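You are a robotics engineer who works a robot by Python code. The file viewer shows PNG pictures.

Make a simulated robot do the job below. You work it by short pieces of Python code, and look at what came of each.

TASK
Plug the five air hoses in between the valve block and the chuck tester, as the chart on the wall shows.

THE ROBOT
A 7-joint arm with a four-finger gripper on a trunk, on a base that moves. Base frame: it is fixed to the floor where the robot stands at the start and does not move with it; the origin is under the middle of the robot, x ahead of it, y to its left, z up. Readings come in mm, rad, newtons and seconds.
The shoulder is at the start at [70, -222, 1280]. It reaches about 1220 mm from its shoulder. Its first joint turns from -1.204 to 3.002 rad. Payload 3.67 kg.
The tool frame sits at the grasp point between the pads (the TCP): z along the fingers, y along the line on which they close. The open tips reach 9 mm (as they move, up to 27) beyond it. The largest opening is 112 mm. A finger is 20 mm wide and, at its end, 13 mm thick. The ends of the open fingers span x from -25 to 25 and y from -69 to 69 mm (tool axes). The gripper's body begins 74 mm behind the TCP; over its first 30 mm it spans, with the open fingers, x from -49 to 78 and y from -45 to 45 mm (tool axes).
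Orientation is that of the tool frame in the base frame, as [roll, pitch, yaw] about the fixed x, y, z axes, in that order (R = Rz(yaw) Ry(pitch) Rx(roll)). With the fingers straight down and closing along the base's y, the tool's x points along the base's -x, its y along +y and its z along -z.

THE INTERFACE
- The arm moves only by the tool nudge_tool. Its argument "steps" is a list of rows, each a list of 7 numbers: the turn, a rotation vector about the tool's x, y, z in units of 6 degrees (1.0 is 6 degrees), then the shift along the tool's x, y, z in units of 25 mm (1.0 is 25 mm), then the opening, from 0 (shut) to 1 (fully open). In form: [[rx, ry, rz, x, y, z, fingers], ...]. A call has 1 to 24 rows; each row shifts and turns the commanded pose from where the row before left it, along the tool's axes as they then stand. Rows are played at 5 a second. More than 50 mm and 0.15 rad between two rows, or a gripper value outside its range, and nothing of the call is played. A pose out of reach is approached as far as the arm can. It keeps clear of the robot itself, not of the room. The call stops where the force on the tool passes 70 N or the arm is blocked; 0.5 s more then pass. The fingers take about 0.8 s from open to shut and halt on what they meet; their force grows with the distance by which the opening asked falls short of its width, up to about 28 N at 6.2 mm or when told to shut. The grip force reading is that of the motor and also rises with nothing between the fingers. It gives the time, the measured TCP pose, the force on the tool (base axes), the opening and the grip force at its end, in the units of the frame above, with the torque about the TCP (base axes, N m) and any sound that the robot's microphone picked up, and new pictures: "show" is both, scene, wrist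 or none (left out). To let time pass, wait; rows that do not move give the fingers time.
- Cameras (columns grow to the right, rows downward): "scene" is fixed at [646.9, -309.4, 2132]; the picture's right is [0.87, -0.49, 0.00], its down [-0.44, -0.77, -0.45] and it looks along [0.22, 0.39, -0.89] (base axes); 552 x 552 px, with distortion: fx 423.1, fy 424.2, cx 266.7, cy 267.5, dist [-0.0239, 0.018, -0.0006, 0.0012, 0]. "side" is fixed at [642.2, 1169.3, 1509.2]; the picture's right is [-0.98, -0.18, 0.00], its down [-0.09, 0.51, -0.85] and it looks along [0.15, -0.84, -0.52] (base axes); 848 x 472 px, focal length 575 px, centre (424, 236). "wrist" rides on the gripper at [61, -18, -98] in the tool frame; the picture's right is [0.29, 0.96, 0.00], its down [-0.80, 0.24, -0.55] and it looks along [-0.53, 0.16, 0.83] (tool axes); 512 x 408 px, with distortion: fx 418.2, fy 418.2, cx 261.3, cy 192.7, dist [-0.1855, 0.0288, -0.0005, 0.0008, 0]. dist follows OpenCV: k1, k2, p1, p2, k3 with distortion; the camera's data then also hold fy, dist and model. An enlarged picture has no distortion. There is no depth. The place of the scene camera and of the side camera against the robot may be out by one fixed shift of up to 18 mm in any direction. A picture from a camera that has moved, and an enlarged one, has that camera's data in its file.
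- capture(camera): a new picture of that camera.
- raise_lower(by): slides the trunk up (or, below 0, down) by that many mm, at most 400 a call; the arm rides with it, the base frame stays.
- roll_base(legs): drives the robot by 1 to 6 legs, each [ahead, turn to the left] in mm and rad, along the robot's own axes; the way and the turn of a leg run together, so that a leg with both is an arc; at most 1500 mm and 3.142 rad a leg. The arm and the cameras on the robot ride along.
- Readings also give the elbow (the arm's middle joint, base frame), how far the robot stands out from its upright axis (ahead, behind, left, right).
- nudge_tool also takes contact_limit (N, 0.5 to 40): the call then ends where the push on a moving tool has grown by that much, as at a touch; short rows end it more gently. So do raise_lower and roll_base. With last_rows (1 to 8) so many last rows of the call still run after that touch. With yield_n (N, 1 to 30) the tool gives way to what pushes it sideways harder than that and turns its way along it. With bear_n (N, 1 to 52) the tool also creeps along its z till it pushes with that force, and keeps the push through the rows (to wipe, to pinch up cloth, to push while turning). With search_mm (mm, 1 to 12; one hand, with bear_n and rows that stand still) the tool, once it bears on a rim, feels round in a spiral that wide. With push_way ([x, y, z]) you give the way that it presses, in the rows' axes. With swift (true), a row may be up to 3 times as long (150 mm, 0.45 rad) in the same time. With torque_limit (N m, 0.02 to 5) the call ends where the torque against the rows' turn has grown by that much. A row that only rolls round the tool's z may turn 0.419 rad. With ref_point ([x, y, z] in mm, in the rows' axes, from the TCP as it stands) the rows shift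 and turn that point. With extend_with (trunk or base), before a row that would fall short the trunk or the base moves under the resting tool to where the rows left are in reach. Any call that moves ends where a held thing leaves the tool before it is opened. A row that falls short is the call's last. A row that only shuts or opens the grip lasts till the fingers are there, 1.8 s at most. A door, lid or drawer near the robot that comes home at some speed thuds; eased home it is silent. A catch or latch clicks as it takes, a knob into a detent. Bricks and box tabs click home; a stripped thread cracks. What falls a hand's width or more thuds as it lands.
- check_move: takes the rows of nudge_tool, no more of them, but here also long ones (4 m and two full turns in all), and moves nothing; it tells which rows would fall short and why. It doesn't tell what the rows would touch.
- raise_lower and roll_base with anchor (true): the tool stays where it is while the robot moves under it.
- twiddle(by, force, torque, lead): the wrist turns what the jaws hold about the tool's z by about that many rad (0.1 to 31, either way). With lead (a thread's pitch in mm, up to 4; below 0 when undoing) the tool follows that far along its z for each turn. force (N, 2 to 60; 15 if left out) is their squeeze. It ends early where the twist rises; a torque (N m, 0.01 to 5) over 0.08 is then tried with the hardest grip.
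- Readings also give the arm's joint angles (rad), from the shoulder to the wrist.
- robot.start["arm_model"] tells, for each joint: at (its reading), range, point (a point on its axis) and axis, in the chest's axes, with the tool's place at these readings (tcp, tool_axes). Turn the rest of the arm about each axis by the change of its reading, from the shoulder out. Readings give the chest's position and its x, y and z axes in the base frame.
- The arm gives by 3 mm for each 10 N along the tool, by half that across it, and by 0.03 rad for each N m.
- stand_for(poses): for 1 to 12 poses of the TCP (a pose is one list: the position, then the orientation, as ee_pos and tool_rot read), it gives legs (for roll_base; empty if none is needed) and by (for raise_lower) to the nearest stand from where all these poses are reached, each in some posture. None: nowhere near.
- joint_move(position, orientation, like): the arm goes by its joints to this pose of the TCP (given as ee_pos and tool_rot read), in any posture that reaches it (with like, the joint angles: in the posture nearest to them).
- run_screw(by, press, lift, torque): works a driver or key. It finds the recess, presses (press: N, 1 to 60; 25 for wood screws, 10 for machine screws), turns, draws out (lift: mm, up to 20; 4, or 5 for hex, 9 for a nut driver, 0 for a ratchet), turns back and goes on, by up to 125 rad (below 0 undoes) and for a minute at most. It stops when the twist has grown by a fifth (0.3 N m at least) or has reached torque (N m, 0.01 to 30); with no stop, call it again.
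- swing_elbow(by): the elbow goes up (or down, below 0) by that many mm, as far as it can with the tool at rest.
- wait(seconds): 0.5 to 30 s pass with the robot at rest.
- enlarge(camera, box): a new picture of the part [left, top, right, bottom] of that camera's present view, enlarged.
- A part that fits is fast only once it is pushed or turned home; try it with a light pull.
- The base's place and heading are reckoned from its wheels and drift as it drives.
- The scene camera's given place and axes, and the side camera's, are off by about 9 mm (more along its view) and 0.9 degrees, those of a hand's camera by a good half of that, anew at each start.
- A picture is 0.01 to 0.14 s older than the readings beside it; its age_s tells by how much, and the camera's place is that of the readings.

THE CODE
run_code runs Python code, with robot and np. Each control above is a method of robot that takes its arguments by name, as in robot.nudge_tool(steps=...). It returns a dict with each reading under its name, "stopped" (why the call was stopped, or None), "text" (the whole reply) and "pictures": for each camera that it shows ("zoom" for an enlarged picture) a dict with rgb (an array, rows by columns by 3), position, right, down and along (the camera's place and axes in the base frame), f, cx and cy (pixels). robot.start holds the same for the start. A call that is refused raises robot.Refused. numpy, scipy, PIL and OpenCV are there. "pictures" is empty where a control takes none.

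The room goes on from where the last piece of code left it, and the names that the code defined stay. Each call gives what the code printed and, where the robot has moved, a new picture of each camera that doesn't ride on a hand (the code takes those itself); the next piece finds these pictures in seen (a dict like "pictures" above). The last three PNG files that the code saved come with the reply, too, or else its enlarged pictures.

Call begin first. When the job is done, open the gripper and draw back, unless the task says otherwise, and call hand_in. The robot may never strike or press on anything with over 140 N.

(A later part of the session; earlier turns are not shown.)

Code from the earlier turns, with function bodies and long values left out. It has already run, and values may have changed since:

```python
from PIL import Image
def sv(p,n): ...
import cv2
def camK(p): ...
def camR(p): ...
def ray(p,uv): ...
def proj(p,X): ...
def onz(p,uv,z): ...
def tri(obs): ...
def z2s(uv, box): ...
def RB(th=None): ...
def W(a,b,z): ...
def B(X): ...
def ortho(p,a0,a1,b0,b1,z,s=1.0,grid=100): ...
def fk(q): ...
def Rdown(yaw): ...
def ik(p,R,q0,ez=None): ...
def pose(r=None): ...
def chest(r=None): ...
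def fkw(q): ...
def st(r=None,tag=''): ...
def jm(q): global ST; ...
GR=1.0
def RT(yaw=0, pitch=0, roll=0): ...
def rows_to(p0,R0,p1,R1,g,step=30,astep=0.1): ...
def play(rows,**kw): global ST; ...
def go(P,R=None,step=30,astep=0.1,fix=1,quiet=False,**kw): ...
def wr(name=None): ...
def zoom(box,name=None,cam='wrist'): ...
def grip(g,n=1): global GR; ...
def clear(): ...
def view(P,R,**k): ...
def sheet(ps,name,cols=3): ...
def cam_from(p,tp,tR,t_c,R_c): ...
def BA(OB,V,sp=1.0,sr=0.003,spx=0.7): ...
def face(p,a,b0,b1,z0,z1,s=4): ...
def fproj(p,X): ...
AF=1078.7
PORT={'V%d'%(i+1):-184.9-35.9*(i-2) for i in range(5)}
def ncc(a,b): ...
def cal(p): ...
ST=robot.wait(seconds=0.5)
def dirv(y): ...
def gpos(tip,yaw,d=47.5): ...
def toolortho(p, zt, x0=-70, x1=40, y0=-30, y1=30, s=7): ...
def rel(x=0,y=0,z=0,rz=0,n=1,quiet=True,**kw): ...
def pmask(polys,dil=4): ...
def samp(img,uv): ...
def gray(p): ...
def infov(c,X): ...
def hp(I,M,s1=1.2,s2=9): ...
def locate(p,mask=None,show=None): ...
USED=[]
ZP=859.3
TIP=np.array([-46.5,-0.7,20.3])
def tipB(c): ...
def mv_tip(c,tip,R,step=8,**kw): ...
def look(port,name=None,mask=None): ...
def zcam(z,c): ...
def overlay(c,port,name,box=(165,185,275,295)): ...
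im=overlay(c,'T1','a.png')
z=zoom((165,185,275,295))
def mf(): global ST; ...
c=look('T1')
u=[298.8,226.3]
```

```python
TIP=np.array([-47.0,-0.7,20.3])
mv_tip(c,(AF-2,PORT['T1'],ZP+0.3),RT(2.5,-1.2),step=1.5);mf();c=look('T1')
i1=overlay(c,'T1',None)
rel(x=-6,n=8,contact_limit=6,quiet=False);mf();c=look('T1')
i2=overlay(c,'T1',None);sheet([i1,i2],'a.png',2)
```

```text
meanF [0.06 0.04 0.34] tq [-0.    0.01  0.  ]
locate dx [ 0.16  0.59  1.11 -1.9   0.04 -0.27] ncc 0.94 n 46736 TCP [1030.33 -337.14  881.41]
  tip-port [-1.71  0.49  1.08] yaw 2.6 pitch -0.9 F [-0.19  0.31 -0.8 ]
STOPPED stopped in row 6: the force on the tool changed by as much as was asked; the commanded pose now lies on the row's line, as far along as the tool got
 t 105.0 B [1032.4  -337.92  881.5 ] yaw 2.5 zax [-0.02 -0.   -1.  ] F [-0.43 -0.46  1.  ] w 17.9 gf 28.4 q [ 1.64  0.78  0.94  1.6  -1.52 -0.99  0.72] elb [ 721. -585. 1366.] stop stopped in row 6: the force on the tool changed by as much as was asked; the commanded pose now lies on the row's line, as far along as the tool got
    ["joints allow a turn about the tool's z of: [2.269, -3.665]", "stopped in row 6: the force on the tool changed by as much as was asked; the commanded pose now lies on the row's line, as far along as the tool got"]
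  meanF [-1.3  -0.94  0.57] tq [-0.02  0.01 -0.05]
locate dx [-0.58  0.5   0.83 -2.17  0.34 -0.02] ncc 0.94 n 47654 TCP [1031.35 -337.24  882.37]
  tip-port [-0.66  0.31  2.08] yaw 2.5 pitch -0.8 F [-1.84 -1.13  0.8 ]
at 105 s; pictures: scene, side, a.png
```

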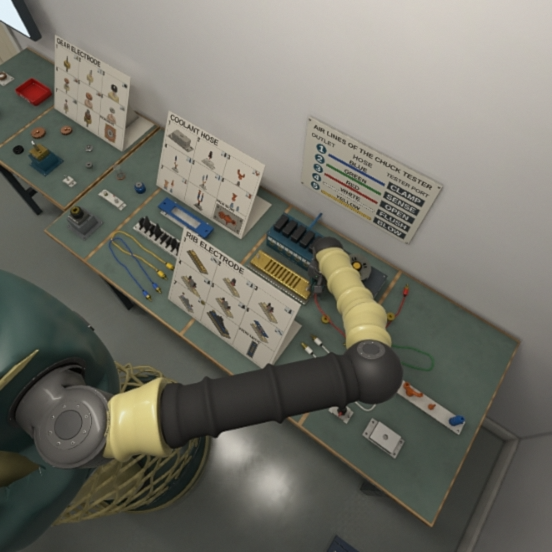

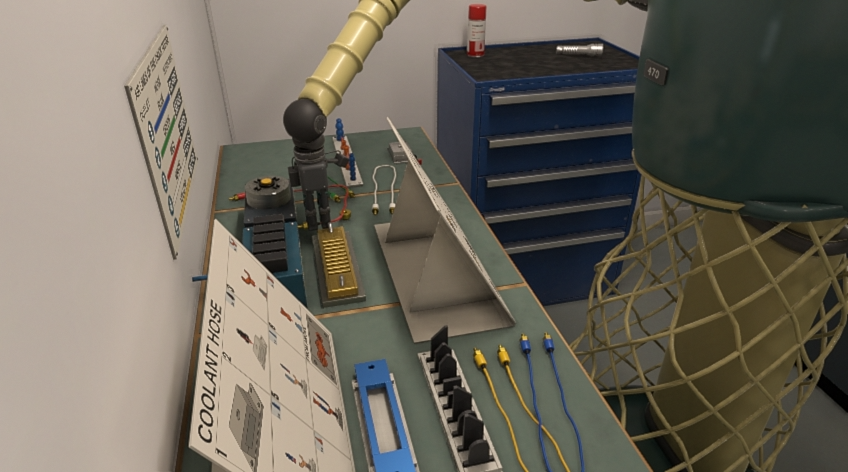

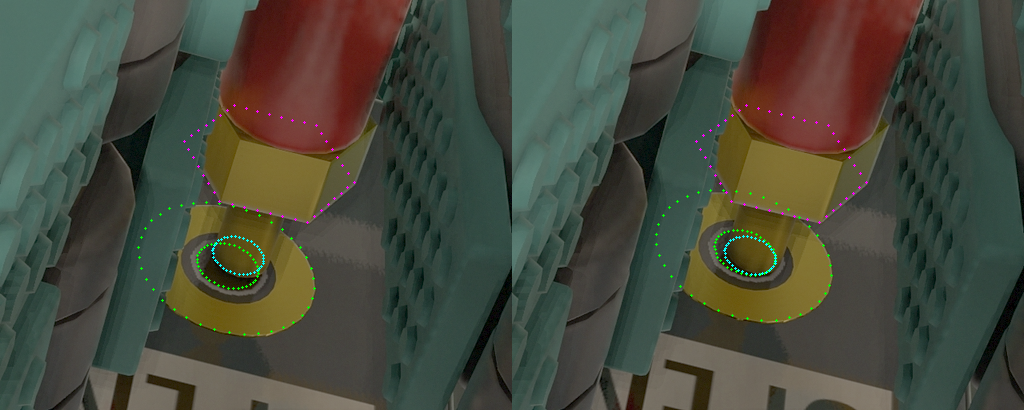

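```python
rel(x=1.0,y=-0.7,z=1.3,n=2);mf();c=look('T1')
i1=overlay(c,'T1',None)
rel(x=-6,n=8,contact_limit=6,quiet=False);mf();c=look('T1')
i2=overlay(c,'T1',None);sheet([i1,i2],'a.png',2)
```

```text
meanF [-1.85  0.57  3.44] tq [ 0.03 -0.08  0.01]
locate dx [ 0.26  1.05  1.11 -0.9   0.18 -0.75] ncc 0.94 n 46798 TCP [1030.54 -337.61  881.03]
  tip-port [-1.41  0.07  0.9 ] yaw 2.6 pitch -0.7 F [-1.87 -0.24  2.2 ]
STOPPED stopped in row 3: the force on the tool changed by as much as was asked; the commanded pose now lies on the row's line, as far along as the tool got
 t 107.9 B [1030.2  -338.88  880.4 ] yaw 2.7 zax [-0.01 -0.   -1.  ] F [-1.71  0.35  1.5 ] w 17.9 gf 27.1 q [ 1.64  0.78  0.93  1.6  -1.52 -0.99  0.71] elb [ 721. -586. 1367.] stop stopped in row 3: the force on the tool changed by as much as was asked; the commanded pose now lies on the row's line, as far along as the tool got
    ["joints allow a turn about the tool's z of: [2.269, -3.665]", "stopped in row 3: the force on the tool changed by as much as was asked; the commanded pose now lies on the row's line, as far along as the tool got"]
  meanF [-1.97 -1.09  3.08] tq [-0.03 -0.12 -0.04]
locate dx [ 0.28  0.47  0.93 -1.57  0.03 -0.87] ncc 0.94 n 46633 TCP [1030.44 -337.45  880.92]
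  tip-port [-1.51  0.06  0.77] yaw 2.4 pitch -0.7 F [-1.54 -0.72  2.8 ]
at 108 s; pictures: scene, side, a.png
```

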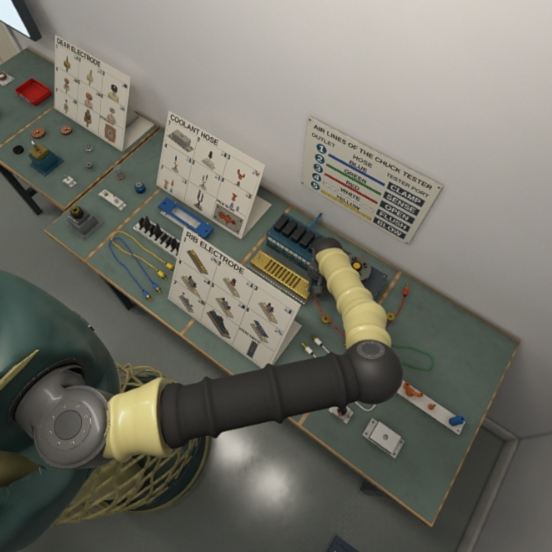

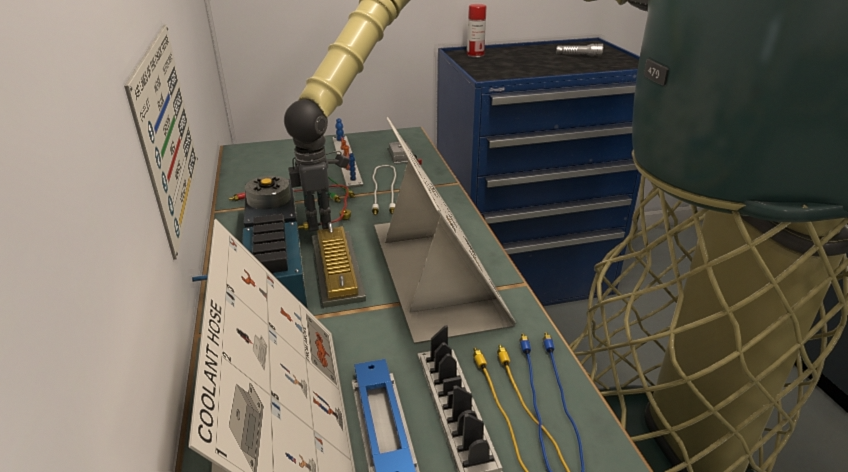

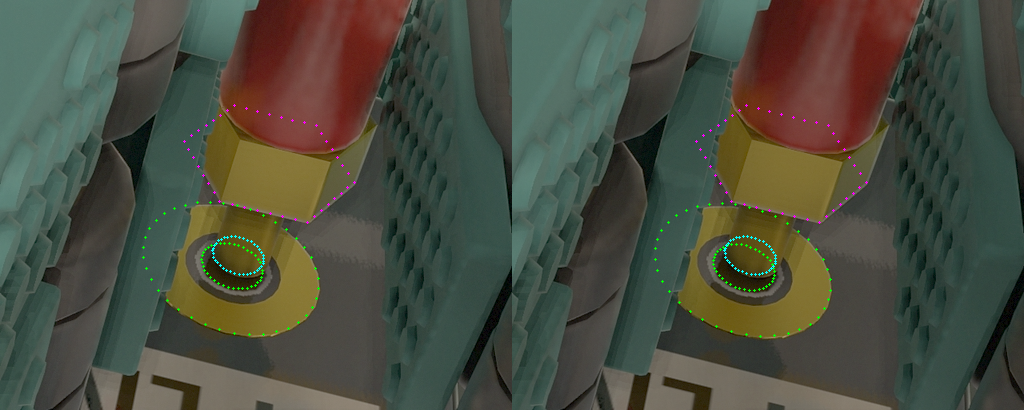

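```python
TIP=np.array([-48.8,-0.3,22.3])
rel(x=1.0,y=-0.3,z=-2.3,n=2);mf();c=look('T1')
i1=overlay(c,'T1',None)
rel(x=-6,n=8,contact_limit=6,quiet=False);mf();c=look('T1')
i2=overlay(c,'T1',None);sheet([i1,i2],'a.png',2)
```

```text
meanF [-0.23 -0.27 -0.35] tq [ 0.01 -0.   -0.02]
locate dx [ 0.26  0.03  0.72 -1.48 -0.18 -0.43] ncc 0.94 n 47041 TCP [1030.53 -337.68  881.65]
  tip-port [ 0.25  0.42 -0.71] yaw 2.6 pitch -0.9 F [ 1.17 -0.1  -0.3 ]
 t 111.6 B [1036.24 -337.48  881.9 ] yaw 2.6 zax [-0.01 -0.   -1.  ] F [-3.32  0.43  4.2 ] w 17.9 gf 27.7 q [ 1.64  0.77  0.93  1.59 -1.51 -0.99  0.7 ] elb [ 723. -584. 1370.] stop None
    ["joints allow a turn about the tool's z of: [2.269, -3.665]"]
  meanF [-3.41 -0.38  2.78] tq [-0.01 -0.09  0.  ]
locate dx [-0.42  0.18  0.71 -1.24  0.25 -0.75] ncc 0.93 n 48644 TCP [1034.55 -338.16  882.59]
  tip-port [ 4.33 -0.07  0.37] yaw 2.6 pitch -0.7 F [-3.    0.17  3.5 ]
at 112 s; pictures: scene, side, a.png
```

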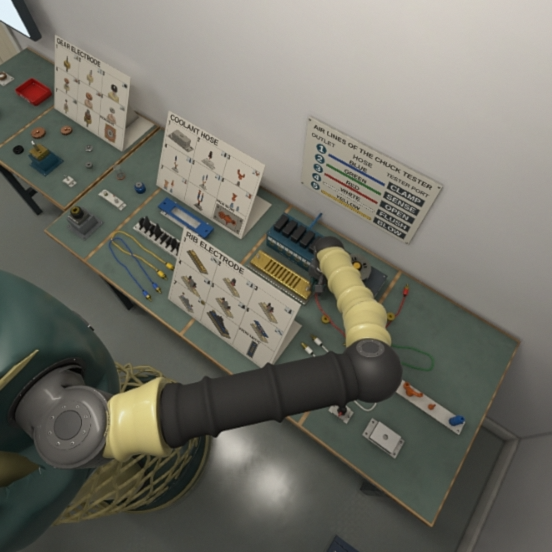

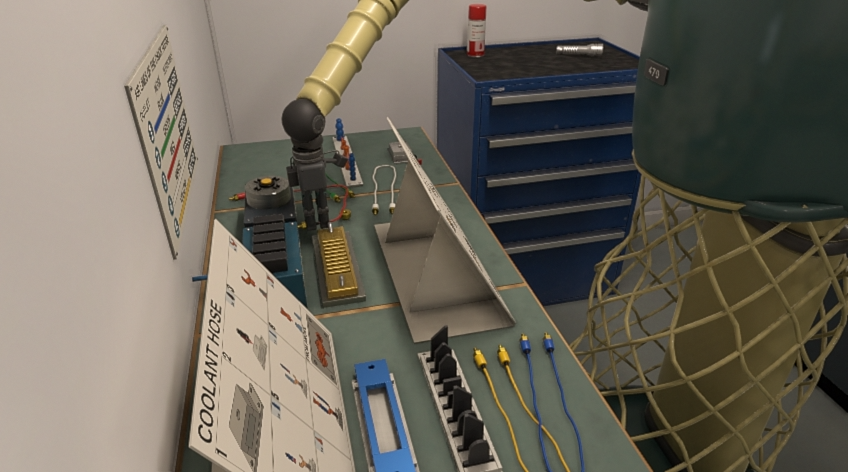

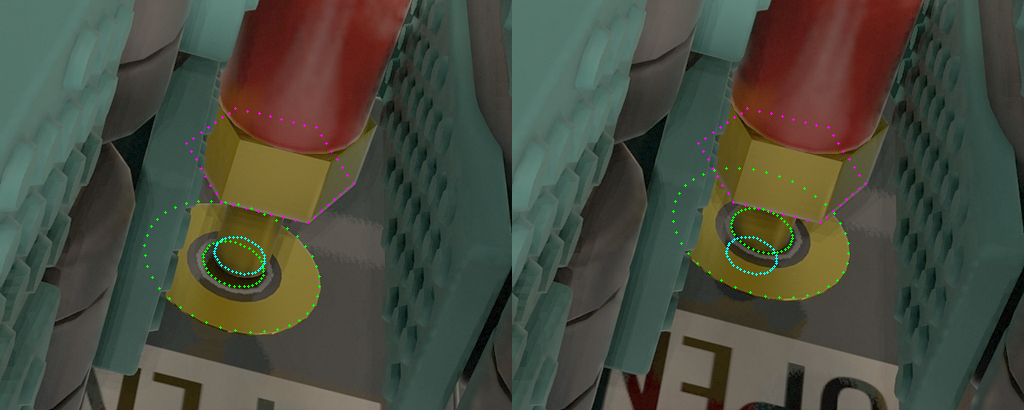

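```python
mv_tip(c,(AF+7,PORT['T1'],ZP+1.0),RT(1.0,0),step=1,contact_limit=12);st();mf();c=look('T1')
i1=overlay(c,'T1',None)
rel(x=-9,n=9,contact_limit=15,quiet=False);mf();c=look('T1')
i2=overlay(c,'T1',None);sheet([i1,i2],'a.png',2)
zoom([u[0]-15,u[1]-20,u[0]+45,u[1]+14],'b.png','side');
```

```text
t 113.1 B [1037.5  -337.84  881.4 ] yaw 0.9 zax [-0.01  0.   -1.  ] F [-3.56  0.65  0.6 ] w 17.9 gf 27.7 q [ 1.64  0.76  0.93  1.58 -1.51 -0.99  0.73] elb [ 723. -581. 1371.] stop None
    ["joints allow a turn about the tool's z of: [2.269, -3.665]"]
  meanF [-3.18  0.25  1.59] tq [-0.01  0.06 -0.01]
locate dx [-0.47  0.43  1.33 -1.08 -0.37  0.11] ncc 0.94 n 49406 TCP [1037.29 -336.91  882.33]
  tip-port [ 7.25 -0.05  0.43] yaw 0.9 pitch -0.3 F [-3.18  0.26  0.5 ]
 t 115.8 B [1044.46 -337.09  881.9 ] yaw 0.9 zax [-0.01  0.01 -1.  ] F [-10.81  -0.52   3.2 ] w 17.9 gf 27.5 q [ 1.64  0.76  0.93  1.56 -1.49 -0.99  0.72] elb [ 727. -578. 1369.] stop None
    ["joints allow a turn about the tool's z of: [2.269, -3.665]", 'heard: snap']
  meanF [-10.6   -0.12   2.05] tq [0.02 0.13 0.  ]
locate dx [-0.27  0.51  0.7  -1.26  0.26  0.14] ncc 0.94 n 50002 TCP [1044.   -336.76  882.49]
  tip-port [13.85  0.01  0.35] yaw 0.8 pitch -0.6 F [-10.73  -0.34   2.  ]
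at 116 s; pictures: scene, side, a.png, b.png
```

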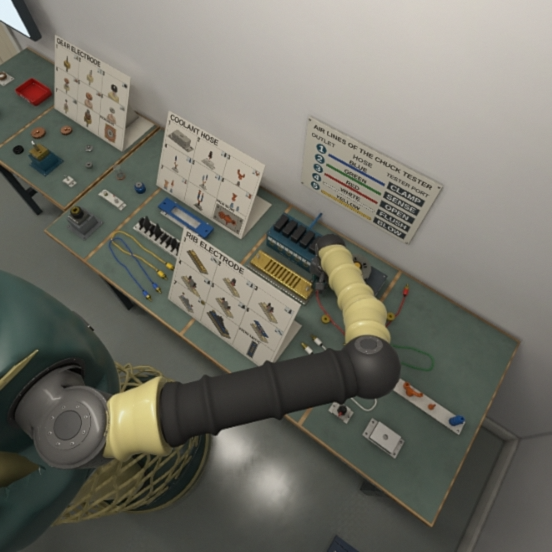

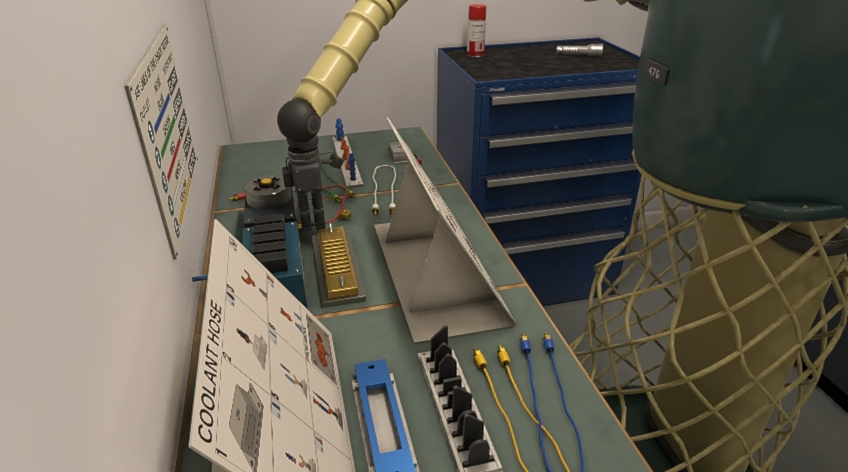

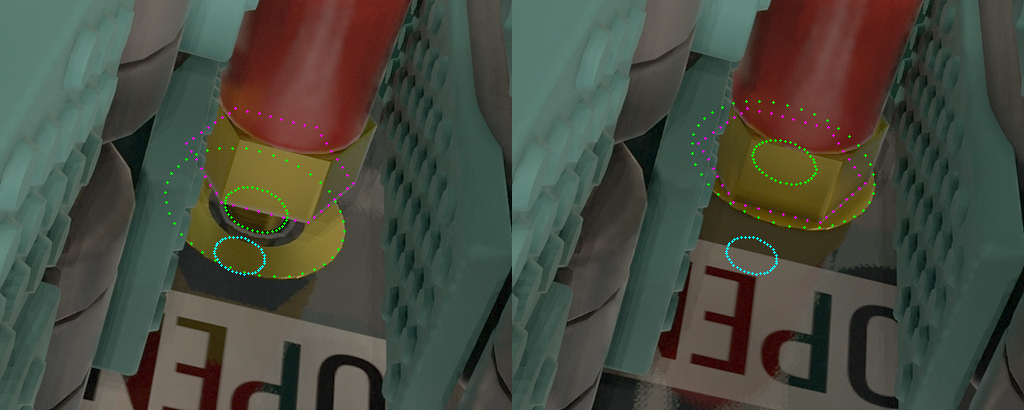

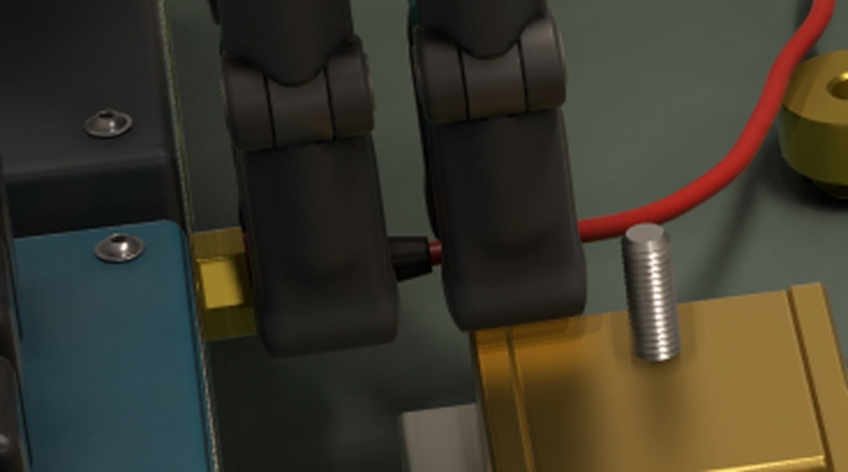

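```python
rel(x=-1.5,n=2);mf();c=look('T1')
for i in range(7):
    rel(x=1.0,n=1);f=mf()
    if f[0]>4.5: break
c=look('T1')
```

```text
meanF [-13.91   0.97   2.59] tq [0.01 0.15 0.01]
locate dx [-0.53  0.1   0.81 -1.65 -0.   -0.54] ncc 0.94 n 50022 TCP [1044.07 -336.85  882.57]
  tip-port [13.87  0.01  0.32] yaw 0.9 pitch -0.8 F [-14.88   0.92   2.5 ]
  meanF [-10.17   1.27  -0.48] tq [-0.    0.17  0.01]
  meanF [-8.19  0.25 -0.23] tq [0.01 0.18 0.  ]
  meanF [-6.15  0.87 -0.7 ] tq [ 0.02  0.12 -0.02]
  meanF [-2.67  0.9  -1.  ] tq [0.   0.08 0.03]
  meanF [-1.66 -0.98 -1.25] tq [-0.04  0.08 -0.05]
  meanF [ 0.75 -1.53 -1.65] tq [-0.06  0.05 -0.06]
  meanF [ 3.77 -1.26 -0.4 ] tq [-0.04 -0.09 -0.07]
locate dx [-0.47  0.64  0.66 -1.65 -0.26 -0.25] ncc 0.94 n 49997 TCP [1043.78 -336.65  882.07]
  tip-port [13.86  0.05  0.42] yaw 0.8 pitch -0.1 F [ 3.08 -1.2   0.6 ]
at 123 s; pictures: scene, side
```

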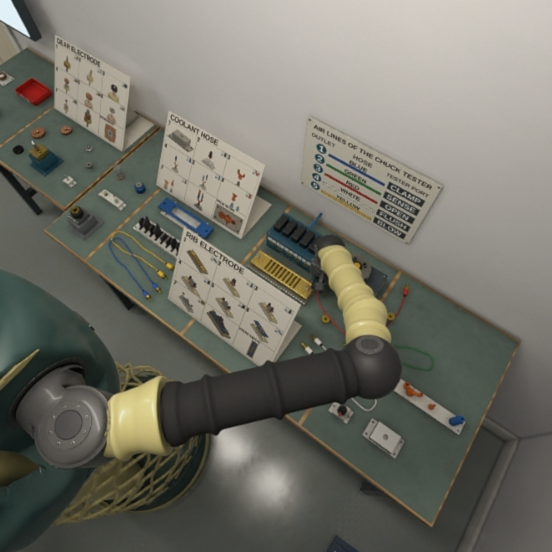

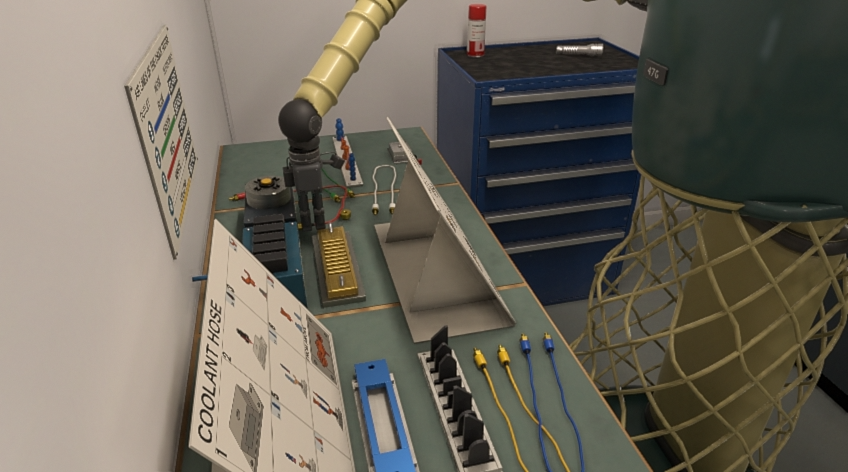

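```python
rel(x=1.0);mf();c=look('T1')
rel(x=-2.5);mf()
grip(0.21,2)
rel(z=-45,n=6,contact_limit=6,quiet=False)
USED.append('T1')
go((1020,-400,990),RT(0),fix=0,quiet=True)
grip(0.6)
w1=cal(wr())
go((1150,-600,980),RT(0),fix=0,quiet=True)
go((1165,-600,930),RT(0),fix=0)
w2=cal(wr())
sheet([w1,w2],'a.png',2)
ZA=828.0
Image.fromarray(ortho(w2,1120,1260,-650,-530,ZA,6,10)).save('b.png')
```

```text
meanF [ 6.69 -0.26 -1.8 ] tq [-0.04 -0.07 -0.02]
locate dx [-0.44  0.58  0.72 -1.32 -0.63 -0.32] ncc 0.94 n 50058 TCP [1043.78 -336.75  882.09]
  tip-port [13.85  0.05  0.42] yaw 0.9 pitch -0.1 F [ 6.45 -0.11 -1.1 ]
  meanF [ 0.98 -0.75  0.72] tq [-0.01 -0.13 -0.02]
 t 126.1 B [1042.37 -336.13  880.4 ] yaw 0.9 zax [-0.01  0.   -1.  ] F [-0.33 -0.95  0.4 ] w 23.5 gf 0.1 q [ 1.64  0.75  0.92  1.57 -1.5  -0.98  0.72] elb [ 727. -577. 1371.] stop None
    ['mean force: [0.58, 0.06, 0.04]', "joints allow a turn about the tool's z of: [2.269, -3.665]"]
 t 128.3 B [1045.02 -336.36  927.3 ] yaw 0.9 zax [-0.01  0.   -1.  ] F [ 0.46 -0.43 -0.5 ] w 23.5 gf 0.0 q [ 1.72  0.77  0.92  1.61 -1.47 -1.02  0.72] elb [ 718. -586. 1399.] stop None
    ["joints allow a turn about the tool's z of: [2.269, -3.665]"]
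 t 130.3 B [1018.5  -400.99  989.3 ] yaw -0.1 zax [ 0.01  0.   -1.  ] F [-0.48  0.88 -0.4 ] w 67.4 gf 0.0 q [ 1.84  0.91  0.87  1.7  -1.45 -1.07  0.67] elb [ 661. -635. 1434.] stop None
    ['mean force: [0.12, 0.08, 0.06]', "joints allow a turn about the tool's z of: [2.269, -3.665]"]
 t 133.3 B [1165.34 -601.89  928.2 ] yaw -0.1 zax [-0. -0. -1.] F [0.13 0.05 0.3 ] w 67.4 gf 0.1 q [ 1.57  0.74  0.95  0.9  -1.16 -1.1   0.02] elb [ 731. -575. 1358.] stop None
    ["joints allow a turn about the tool's z of: [3.142, -2.967]"]
at 133 s; pictures: scene, side, a.png, b.png
```

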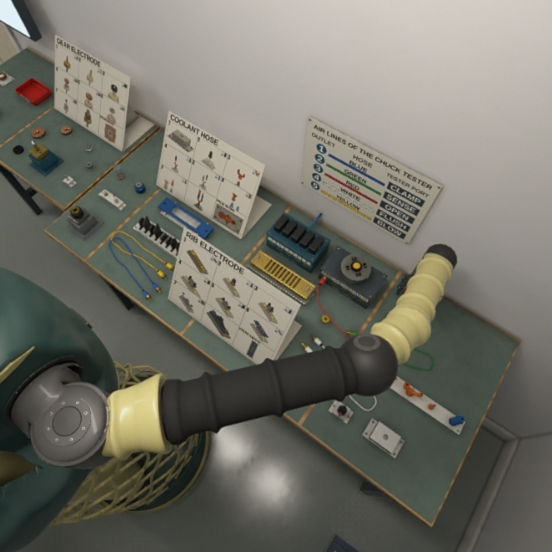

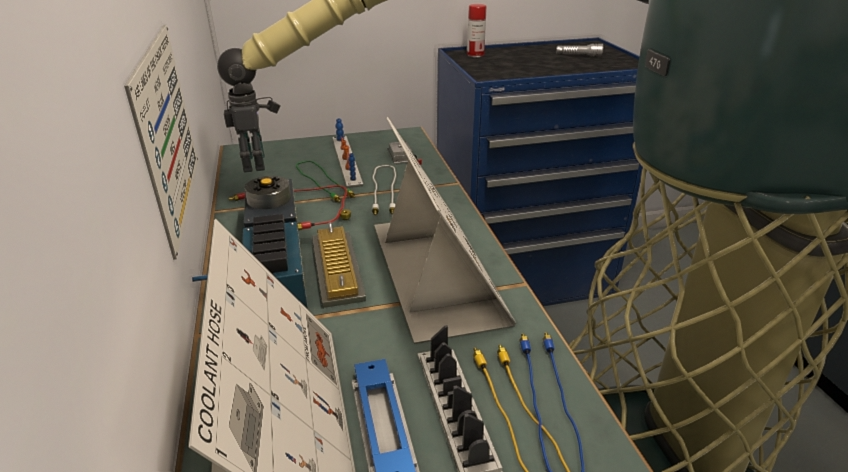

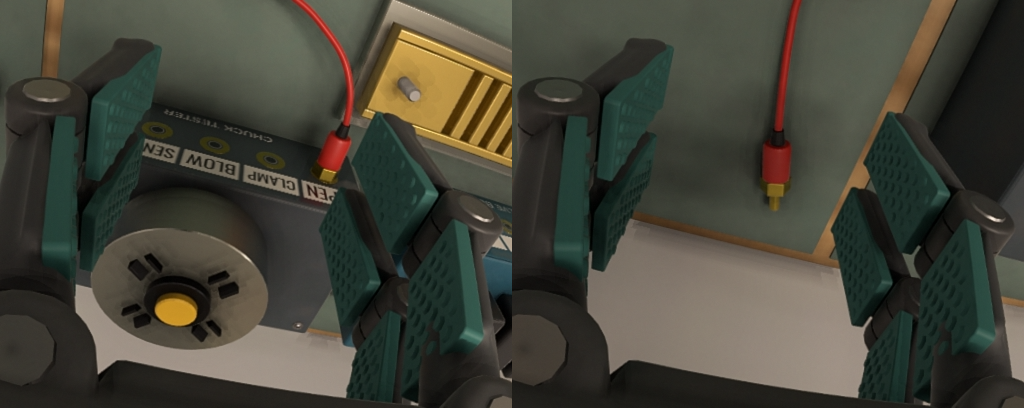

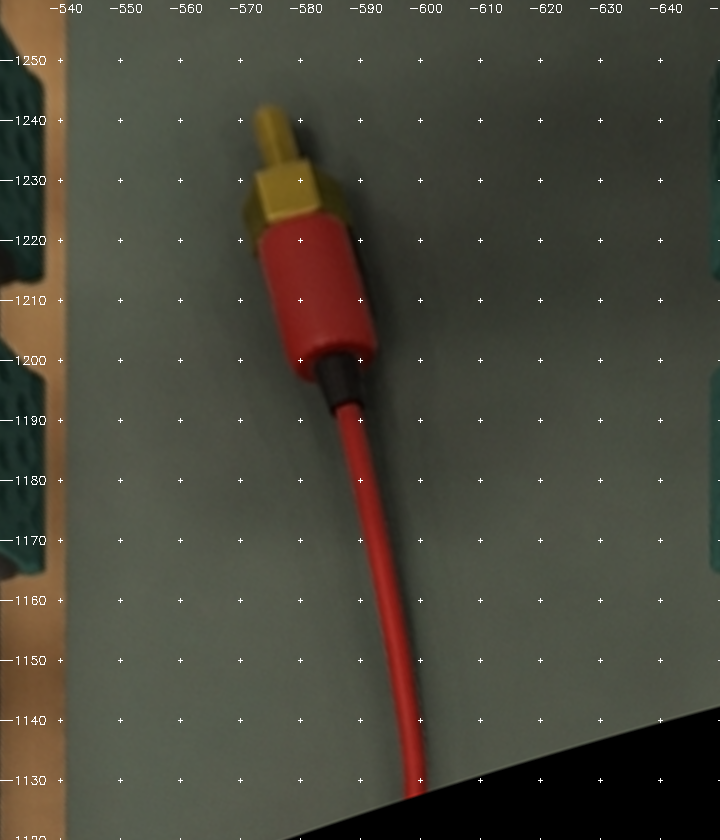

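```python
def meas():
    # best estimate of the present tool pose from two readings
    c=cal(wr());c['P'],c['R']=c['tp2'],c['tR2'];return c
def go2(P,R,step=8,**kw):
    c=meas();ok=play(rows_to(c['P'],c['R'],W(*P),R,GR,step,0.08),**kw);return ok
ZT=22.5
def inhand(name='b.png',extra=[]):
    z=zoom((160,90,330,290));im=toolortho(z,ZT,-62,22,-20,20,10)
    sheet(extra+[im],name,len(extra)+1);return im
def pick(tip,yaw,op=0.27,zg=849.3,d=48.5,hi=885):
    g=gpos(tip,yaw,d)
    if abs(GR-op)>0.01: grip(op)
    go((*g,hi),RT(yaw),fix=0,quiet=True)
    ok=go2((*g,zg),RT(yaw),contact_limit=5);st()
    im0=toolortho(zoom((160,90,330,290)),ZT,-62,22,-20,20,10)
    if not ok:
        sheet([im0],'b.png',1);return False
    grip(0.0,2)
    rel(z=-25,n=3,quiet=False)
    inhand('b.png',[im0]);return True
pick((1241.3,-574.5),14.8)
```

```text
t 133.9 B [1166.19 -601.96  929.2 ] yaw 0.0 zax [-0. -0. -1.] F [-0.43 -0.46  0.3 ] w 30.3 gf 0.0 q [ 1.57  0.74  0.95  0.9  -1.16 -1.1   0.02] elb [ 729. -576. 1356.] stop None
    ['mean force: [-0.05, 0.14, -0.33]', "joints allow a turn about the tool's z of: [3.142, -2.967]"]
 t 137.2 B [1195.64 -585.15  850.4 ] yaw 15.0 zax [ 0. -0. -1.] F [-0.01 -0.98 -1.2 ] w 30.3 gf 0.1 q [ 1.41  0.6   1.01  0.64 -1.1  -1.08 -0.34] elb [ 765. -516. 1281.] stop None
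    ["joints allow a turn about the tool's z of: [3.491, -2.618]"]
 t 137.9 B [1195.79 -585.55  850.7 ] yaw 15.0 zax [ 0. -0. -1.] F [-0.1   0.27 -0.5 ] w 17.8 gf 27.8 q [ 1.41  0.6   1.01  0.63 -1.09 -1.08 -0.34] elb [ 767. -519. 1284.] stop None
    ['mean force: [0.15, 0.19, -0.01]', "joints allow a turn about the tool's z of: [3.491, -2.618]"]
 t 139.0 B [1193.63 -583.78  876.9 ] yaw 15.0 zax [ 0. -0. -1.] F [1.05 0.84 0.1 ] w 17.8 gf 28.0 q [ 1.44  0.62  0.99  0.68 -1.1  -1.09 -0.32] elb [ 764. -529. 1304.] stop None
    ["joints allow a turn about the tool's z of: [3.491, -2.618]"]
at 139 s; pictures: scene, side, b.png
```

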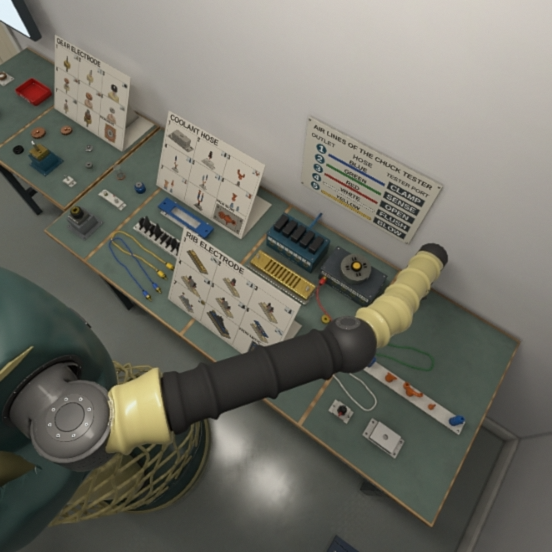

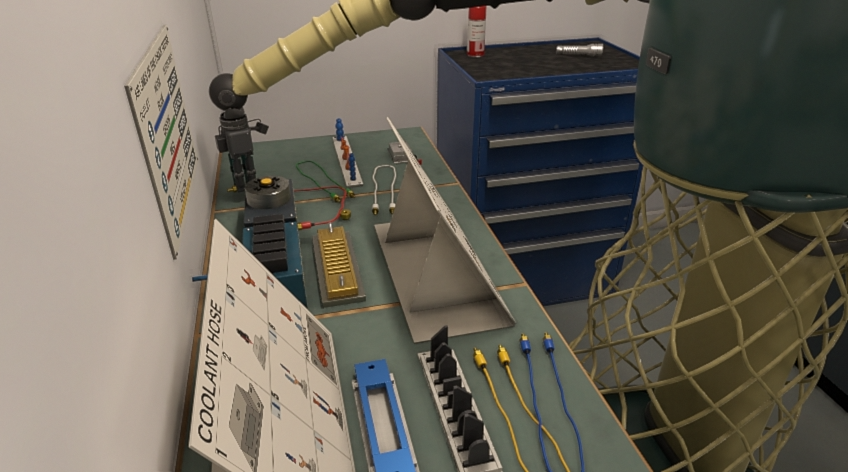

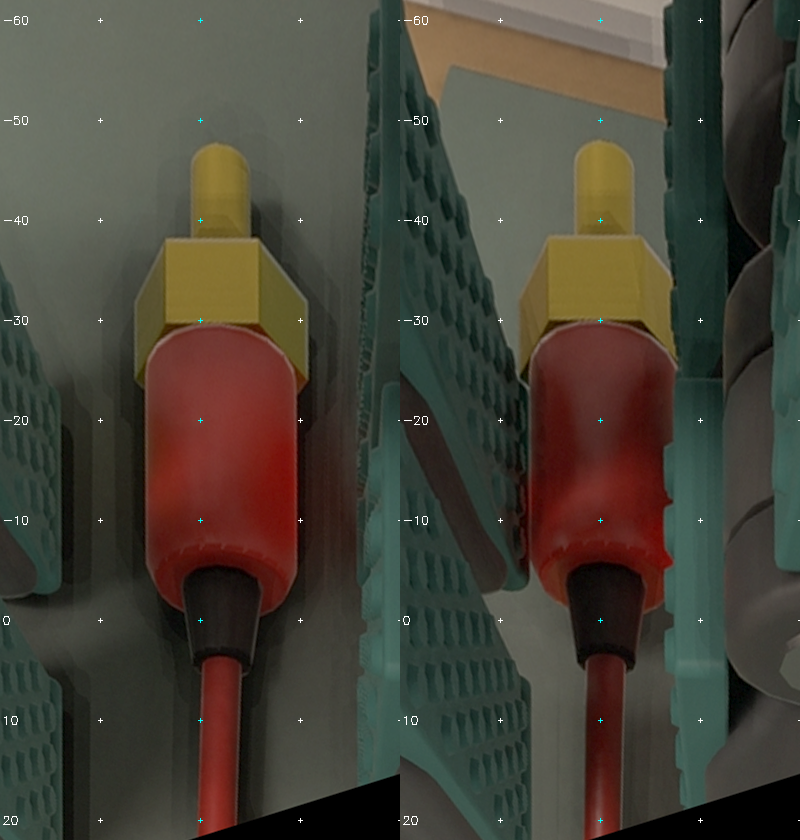

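```python
TIP=np.array([-46.6,-0.3,23.1])
go((1150,-580,1020),RT(10),step=20,fix=0,quiet=True)
go((1080,-500,1120),RT(5),step=20,fix=0,quiet=True)
i1=zoom([200,70,480,290],None,'side')
go((1040,-300,1120),RT(0),step=20,fix=0,quiet=True)
i2=zoom([200,70,480,290],None,'side')
go((1030,-185,1020),RT(0),step=20,fix=0,quiet=True)
i3=zoom([200,70,480,290],None,'side')
go((1027,-185,925),RT(0),step=15,fix=0);print(clear())
i4=zoom([200,70,480,290],None,'side')
sheet([i1,i2,i3,i4],'a.png',2)
w=wr('b.png')
```

```text
t 150.7 B [1026.78 -182.79  926.7 ] yaw 0.1 zax [ 0. -0. -1.] F [-0.63 -1.36  0.1 ] w 17.8 gf 27.9 q [ 1.75  0.52  0.82  1.66 -1.45 -0.9   1.  ] elb [ 792. -481. 1441.] stop None
    ["joints allow a turn about the tool's z of: [3.665, -4.014]"]
170
at 151 s; pictures: scene, side, a.png, b.png
```

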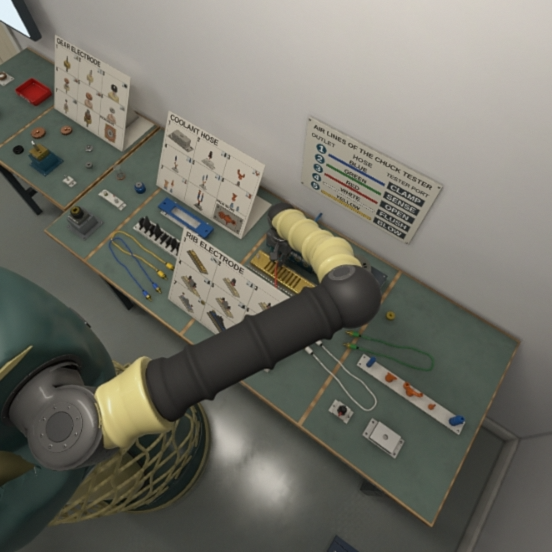

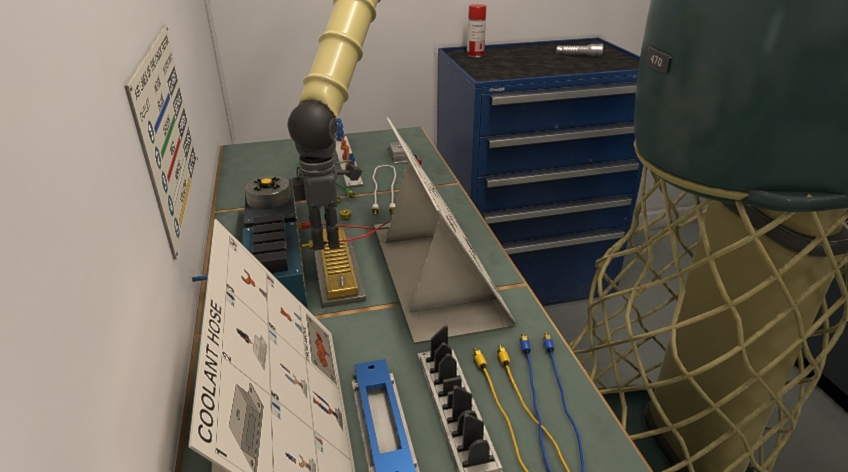

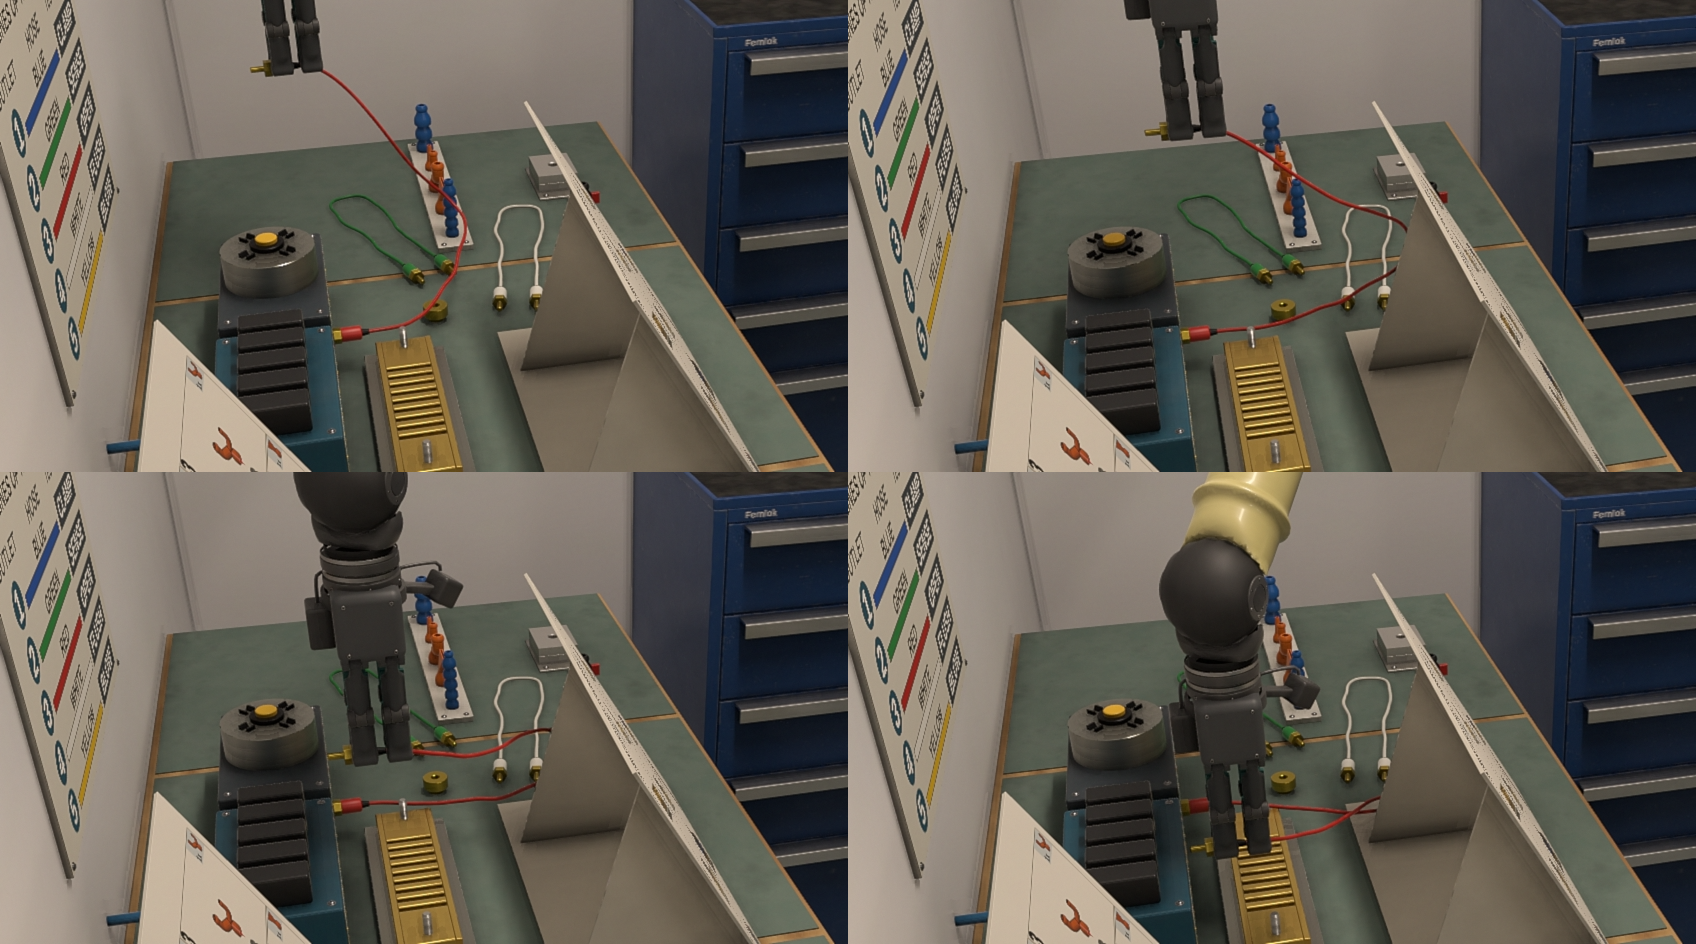

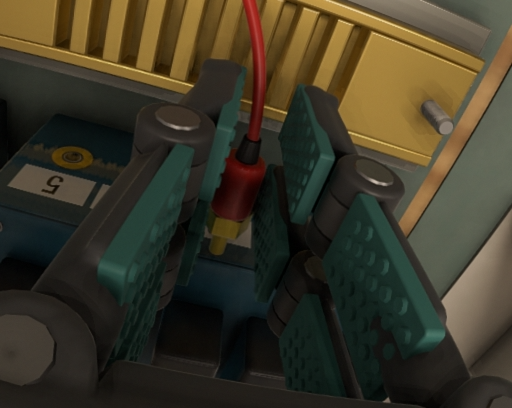

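```python
def approach(port,yaw=0,pitch=-1.5,db=0,gap=3.0):
    c=look(port)
    if tipB(c)[2]>ZP+20:
        mv_tip(c,(AF-gap-1,PORT[port]+db,ZP+14),RT(yaw,pitch),step=6,contact_limit=5);c=look(port)
    ok=mv_tip(c,(AF-gap-0.5,PORT[port]+db,ZP+1.5),RT(yaw,pitch),step=3,contact_limit=4);c=look(port)
    for k in range(3):
        if not ok: break
        e=tipB(c)-[AF-gap,PORT[port],ZP+0.3]
        if abs(e[1])<0.45 and abs(e[2])<0.55 and abs(e[0])<1.5: break
        ok=mv_tip(c,(AF-gap,PORT[port],ZP+0.3),RT(yaw,pitch),step=1.5);c=look(port)
    mf();st();overlay(c,port,'a.png');return c
c=approach('V3')
```

```text
locate dx [ 0.04 -0.19  0.55  0.11 -0.02  0.22] ncc 0.93 n 26864 TCP [1026.76 -183.4   927.  ]
  tip-port [-5.3   1.36 44.67] yaw 0.1 pitch 0.1 F [-0.63 -1.36  0.1 ]
locate dx [-0.75 -0.45  0.56 -0.26 -0.17  0.3 ] ncc 0.91 n 24874 TCP [1029.13 -185.69  895.74]
  tip-port [-3.69 -0.91 11.93] yaw 0.1 pitch -1.7 F [-0.06  0.58 -0.6 ]
locate dx [-0.23 -0.61  0.28 -0.11  0.02 -0.05] ncc 0.89 n 24764 TCP [1030.25 -185.62  884.02]
  tip-port [-2.59 -1.26  0.2 ] yaw -0.4 pitch -1.8 F [ 0.1  -0.27 -0.5 ]
locate dx [-0.62 -0.48  1.21  0.53  0.06 -0.45] ncc 0.89 n 25412 TCP [1029.39 -184.69  883.83]
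  tip-port [-3.31 -0.05  0.26] yaw 0.1 pitch -1.5 F [ 0.66  0.24 -0.8 ]
  meanF [-0.39  0.17 -0.41] tq [ 0.01 -0.    0.03]
 t 155.6 B [1030.23 -184.6   882.2 ] yaw 0.2 zax [-0.03 -0.01 -1.  ] F [-1.36  0.4  -0.5 ] w 17.8 gf 27.9 q [ 1.68  0.49  0.82  1.59 -1.44 -0.89  0.97] elb [ 803. -471. 1412.] stop None
    ['mean force: [-0.43, -0.01, -0.41]']
at 156 s; pictures: scene, side, a.png
```

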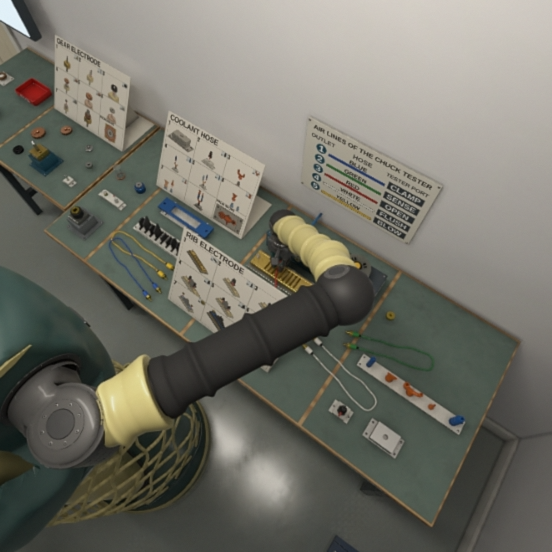

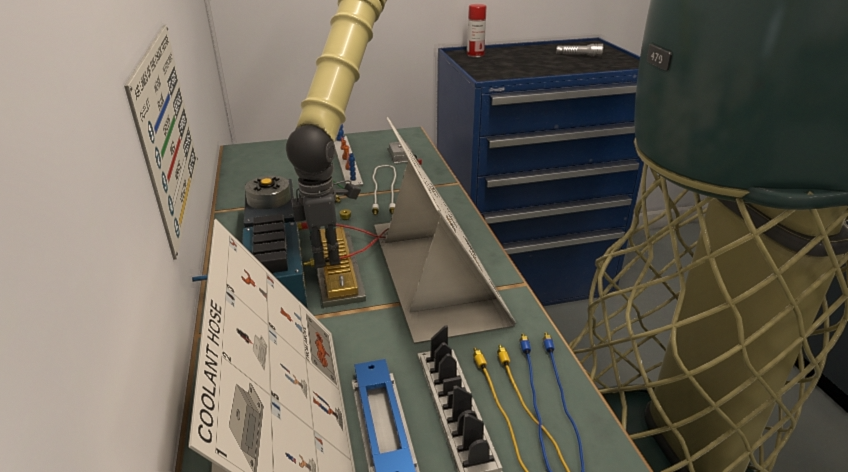

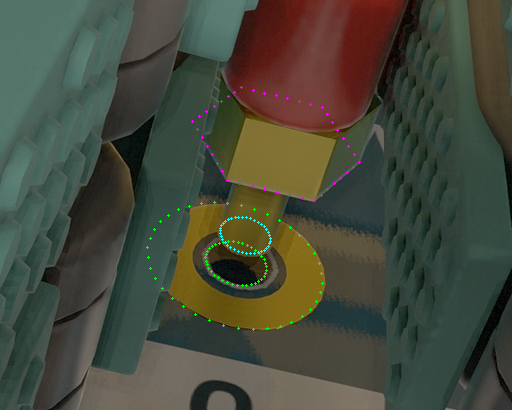

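```python
def relB(d,n=1,R=None,**kw):
    p0,R0=pose();d=W(*d)
    if R is None:
        v=R0.T@d/n/25;return play([[0,0,0,*map(float,v),GR]]*n,**kw)
    return play(rows_to(p0,R0,p0+R0@TIP+d-R@TIP,R,GR,np.linalg.norm(d)/n+1e-3,0.02),**kw)
def heard(): return [l for l in ST['text'].split('\n') if l.startswith('heard')]
def feed(port,maxit=14):
    snap=False;f=np.zeros(3);c=look(port);dep=tipB(c)[0]-AF;straight=False
    for it in range(maxit):
        cb=float(np.clip(f[1]/3.5,-0.8,0.8)) if abs(f[1])>0.8 else 0
        cz=float(np.clip(f[2]/3.5,-0.8,0.8)) if abs(f[2])>0.8 else 0
        step=3.0 if abs(f[0])<5 else 1.5
        if dep>4.5 and not straight:
            relB((step,cb,cz),n=3,R=RT(0,-0.3),contact_limit=12);straight=True
        else: relB((step,cb,cz),n=3,contact_limit=12)
        h=heard();f=mf();h+=heard()
        if h: print(h)
        snap|=any('snap' in x or 'click' in x for x in h)
        c=look(port);dep=tipB(c)[0]-AF
        if dep<3 and f[0]<-7: print('ON THE RIM');break
        if snap and f[0]<-10: break
        if f[0]<-22: print('STIFF');break
    overlay(c,port,'a.png');return snap,dep,f
def pulltest(port,f):
    c0=look(port);relB((f[0]/2.6,0,0),n=2);f=mf()
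    for i in range(6):
        relB((-1.2,0,0));f=mf()
        if f[0]>5: break
    c=look(port);d=tipB(c0)[0]-tipB(c)[0];print('pull %.1f N, gave %.2f mm'%(f[0],d))
    relB((f[0]/2.8,0,0),n=2);mf();return d<0.6 and f[0]>4
def release(port,up=50):
    grip(0.21,2);USED.append(port)
    relB((0,0,up),n=7,contact_limit=6);st()
res=feed('V3');print(res)
```

```text
locate dx [-0.64 -0.49  1.04  0.52  0.05 -0.49] ncc 0.89 n 25353 TCP [1029.48 -184.85  883.87]
  tip-port [-3.22 -0.22  0.3 ] yaw 0.1 pitch -1.5 F [-1.36  0.4  -0.5 ]
  meanF [-0.23  0.14  0.  ] tq [-0.04  0.01 -0.01]
locate dx [-0.05  0.47 -0.93  0.66  0.26 -0.14] ncc 0.89 n 25369 TCP [1031.15 -183.94  883.84]
  tip-port [-1.56  0.69  0.24] yaw 0.1 pitch -1.5 F [ 0.01 -0.45 -0.6 ]
  meanF [-2.09 -0.27  1.34] tq [-0.02  0.02  0.04]
locate dx [ 0.51 -0.92  0.84  0.55  0.06 -0.3 ] ncc 0.90 n 25188 TCP [1033.34 -184.51  883.64]
  tip-port [0.63 0.1  0.04] yaw 0.1 pitch -1.5 F [-1.86 -0.46  1.  ]
  meanF [-3.28 -1.56  1.18] tq [-0.04  0.02 -0.05]
locate dx [-0.22 -0.44  0.43  0.07 -0.04 -0.07] ncc 0.90 n 24774 TCP [1036.23 -184.55  884.3 ]
  tip-port [3.61 0.15 0.88] yaw 0.0 pitch -1.3 F [-4.11 -1.52  1.1 ]
  meanF [-2.96 -0.34  0.9 ] tq [ 0.01  0.02 -0.03]
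locate dx [-0.33 -0.61  1.04  0.08 -0.02 -0.06] ncc 0.91 n 24568 TCP [1039.16 -184.59  884.29]
  tip-port [6.52 0.11 0.82] yaw 0.0 pitch -1.3 F [-1.84  0.3   0.9 ]
  meanF [-8.44 -0.71  1.1 ] tq [-0.02  0.1  -0.04]
locate dx [-0.87 -0.32  0.07  0.4   0.12 -0.06] ncc 0.91 n 24599 TCP [1040.53 -184.48  884.12]
  tip-port [8.03 0.15 0.93] yaw -0.0 pitch -1.0 F [-7.58 -0.69  1.6 ]
  meanF [-9.78  0.14 -0.2 ] tq [-0.02  0.24 -0.01]
locate dx [-0.47 -0.32  1.06  0.05 -0.04  0.14] ncc 0.92 n 24572 TCP [1041.52 -184.66  884.09]
  tip-port [9.   0.13 0.85] yaw 0.2 pitch -1.0 F [-9.48 -0.03 -0.5 ]
  meanF [-12.58  -0.14   0.79] tq [0.02 0.26 0.01]
locate dx [-0.54 -0.28  0.98 -0.01  0.03  0.26] ncc 0.92 n 24567 TCP [1041.9  -184.64  884.13]
  tip-port [9.36 0.15 0.86] yaw 0.2 pitch -1.1 F [-12.69  -0.53   0.9 ]
  meanF [-9.27  0.32  0.07] tq [0.02 0.18 0.05]
['heard: snap']
locate dx [-1.05 -0.39  0.13  0.69  0.34 -0.35] ncc 0.92 n 24748 TCP [1044.67 -184.61  884.11]
  tip-port [12.15  0.2   0.87] yaw 0.2 pitch -1.0 F [-9.6   0.91  0.9 ]
  meanF [-9.38 -0.22  0.4 ] tq [-0.    0.23 -0.04]
locate dx [-1.1  -0.52  0.16  0.39  0.33 -0.27] ncc 0.92 n 24721 TCP [1044.62 -184.57  884.13]
  tip-port [12.11  0.22  0.93] yaw 0.2 pitch -1.0 F [-10.13  -0.72  -0.1 ]
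  meanF [-10.78   0.05   0.91] tq [ 0.    0.2  -0.02]
locate dx [-0.13 -0.37  0.85  0.32  0.52 -0.07] ncc 0.92 n 25161 TCP [1045.75 -184.53  884.05]
  tip-port [13.24  0.2   0.84] yaw 0.2 pitch -1.0 F [-10.35   0.48   0.6 ]
(True, np.float64(13.235276126860526), array([-10.78,   0.05,   0.91]))
at 170 s; pictures: scene, side, a.png
```

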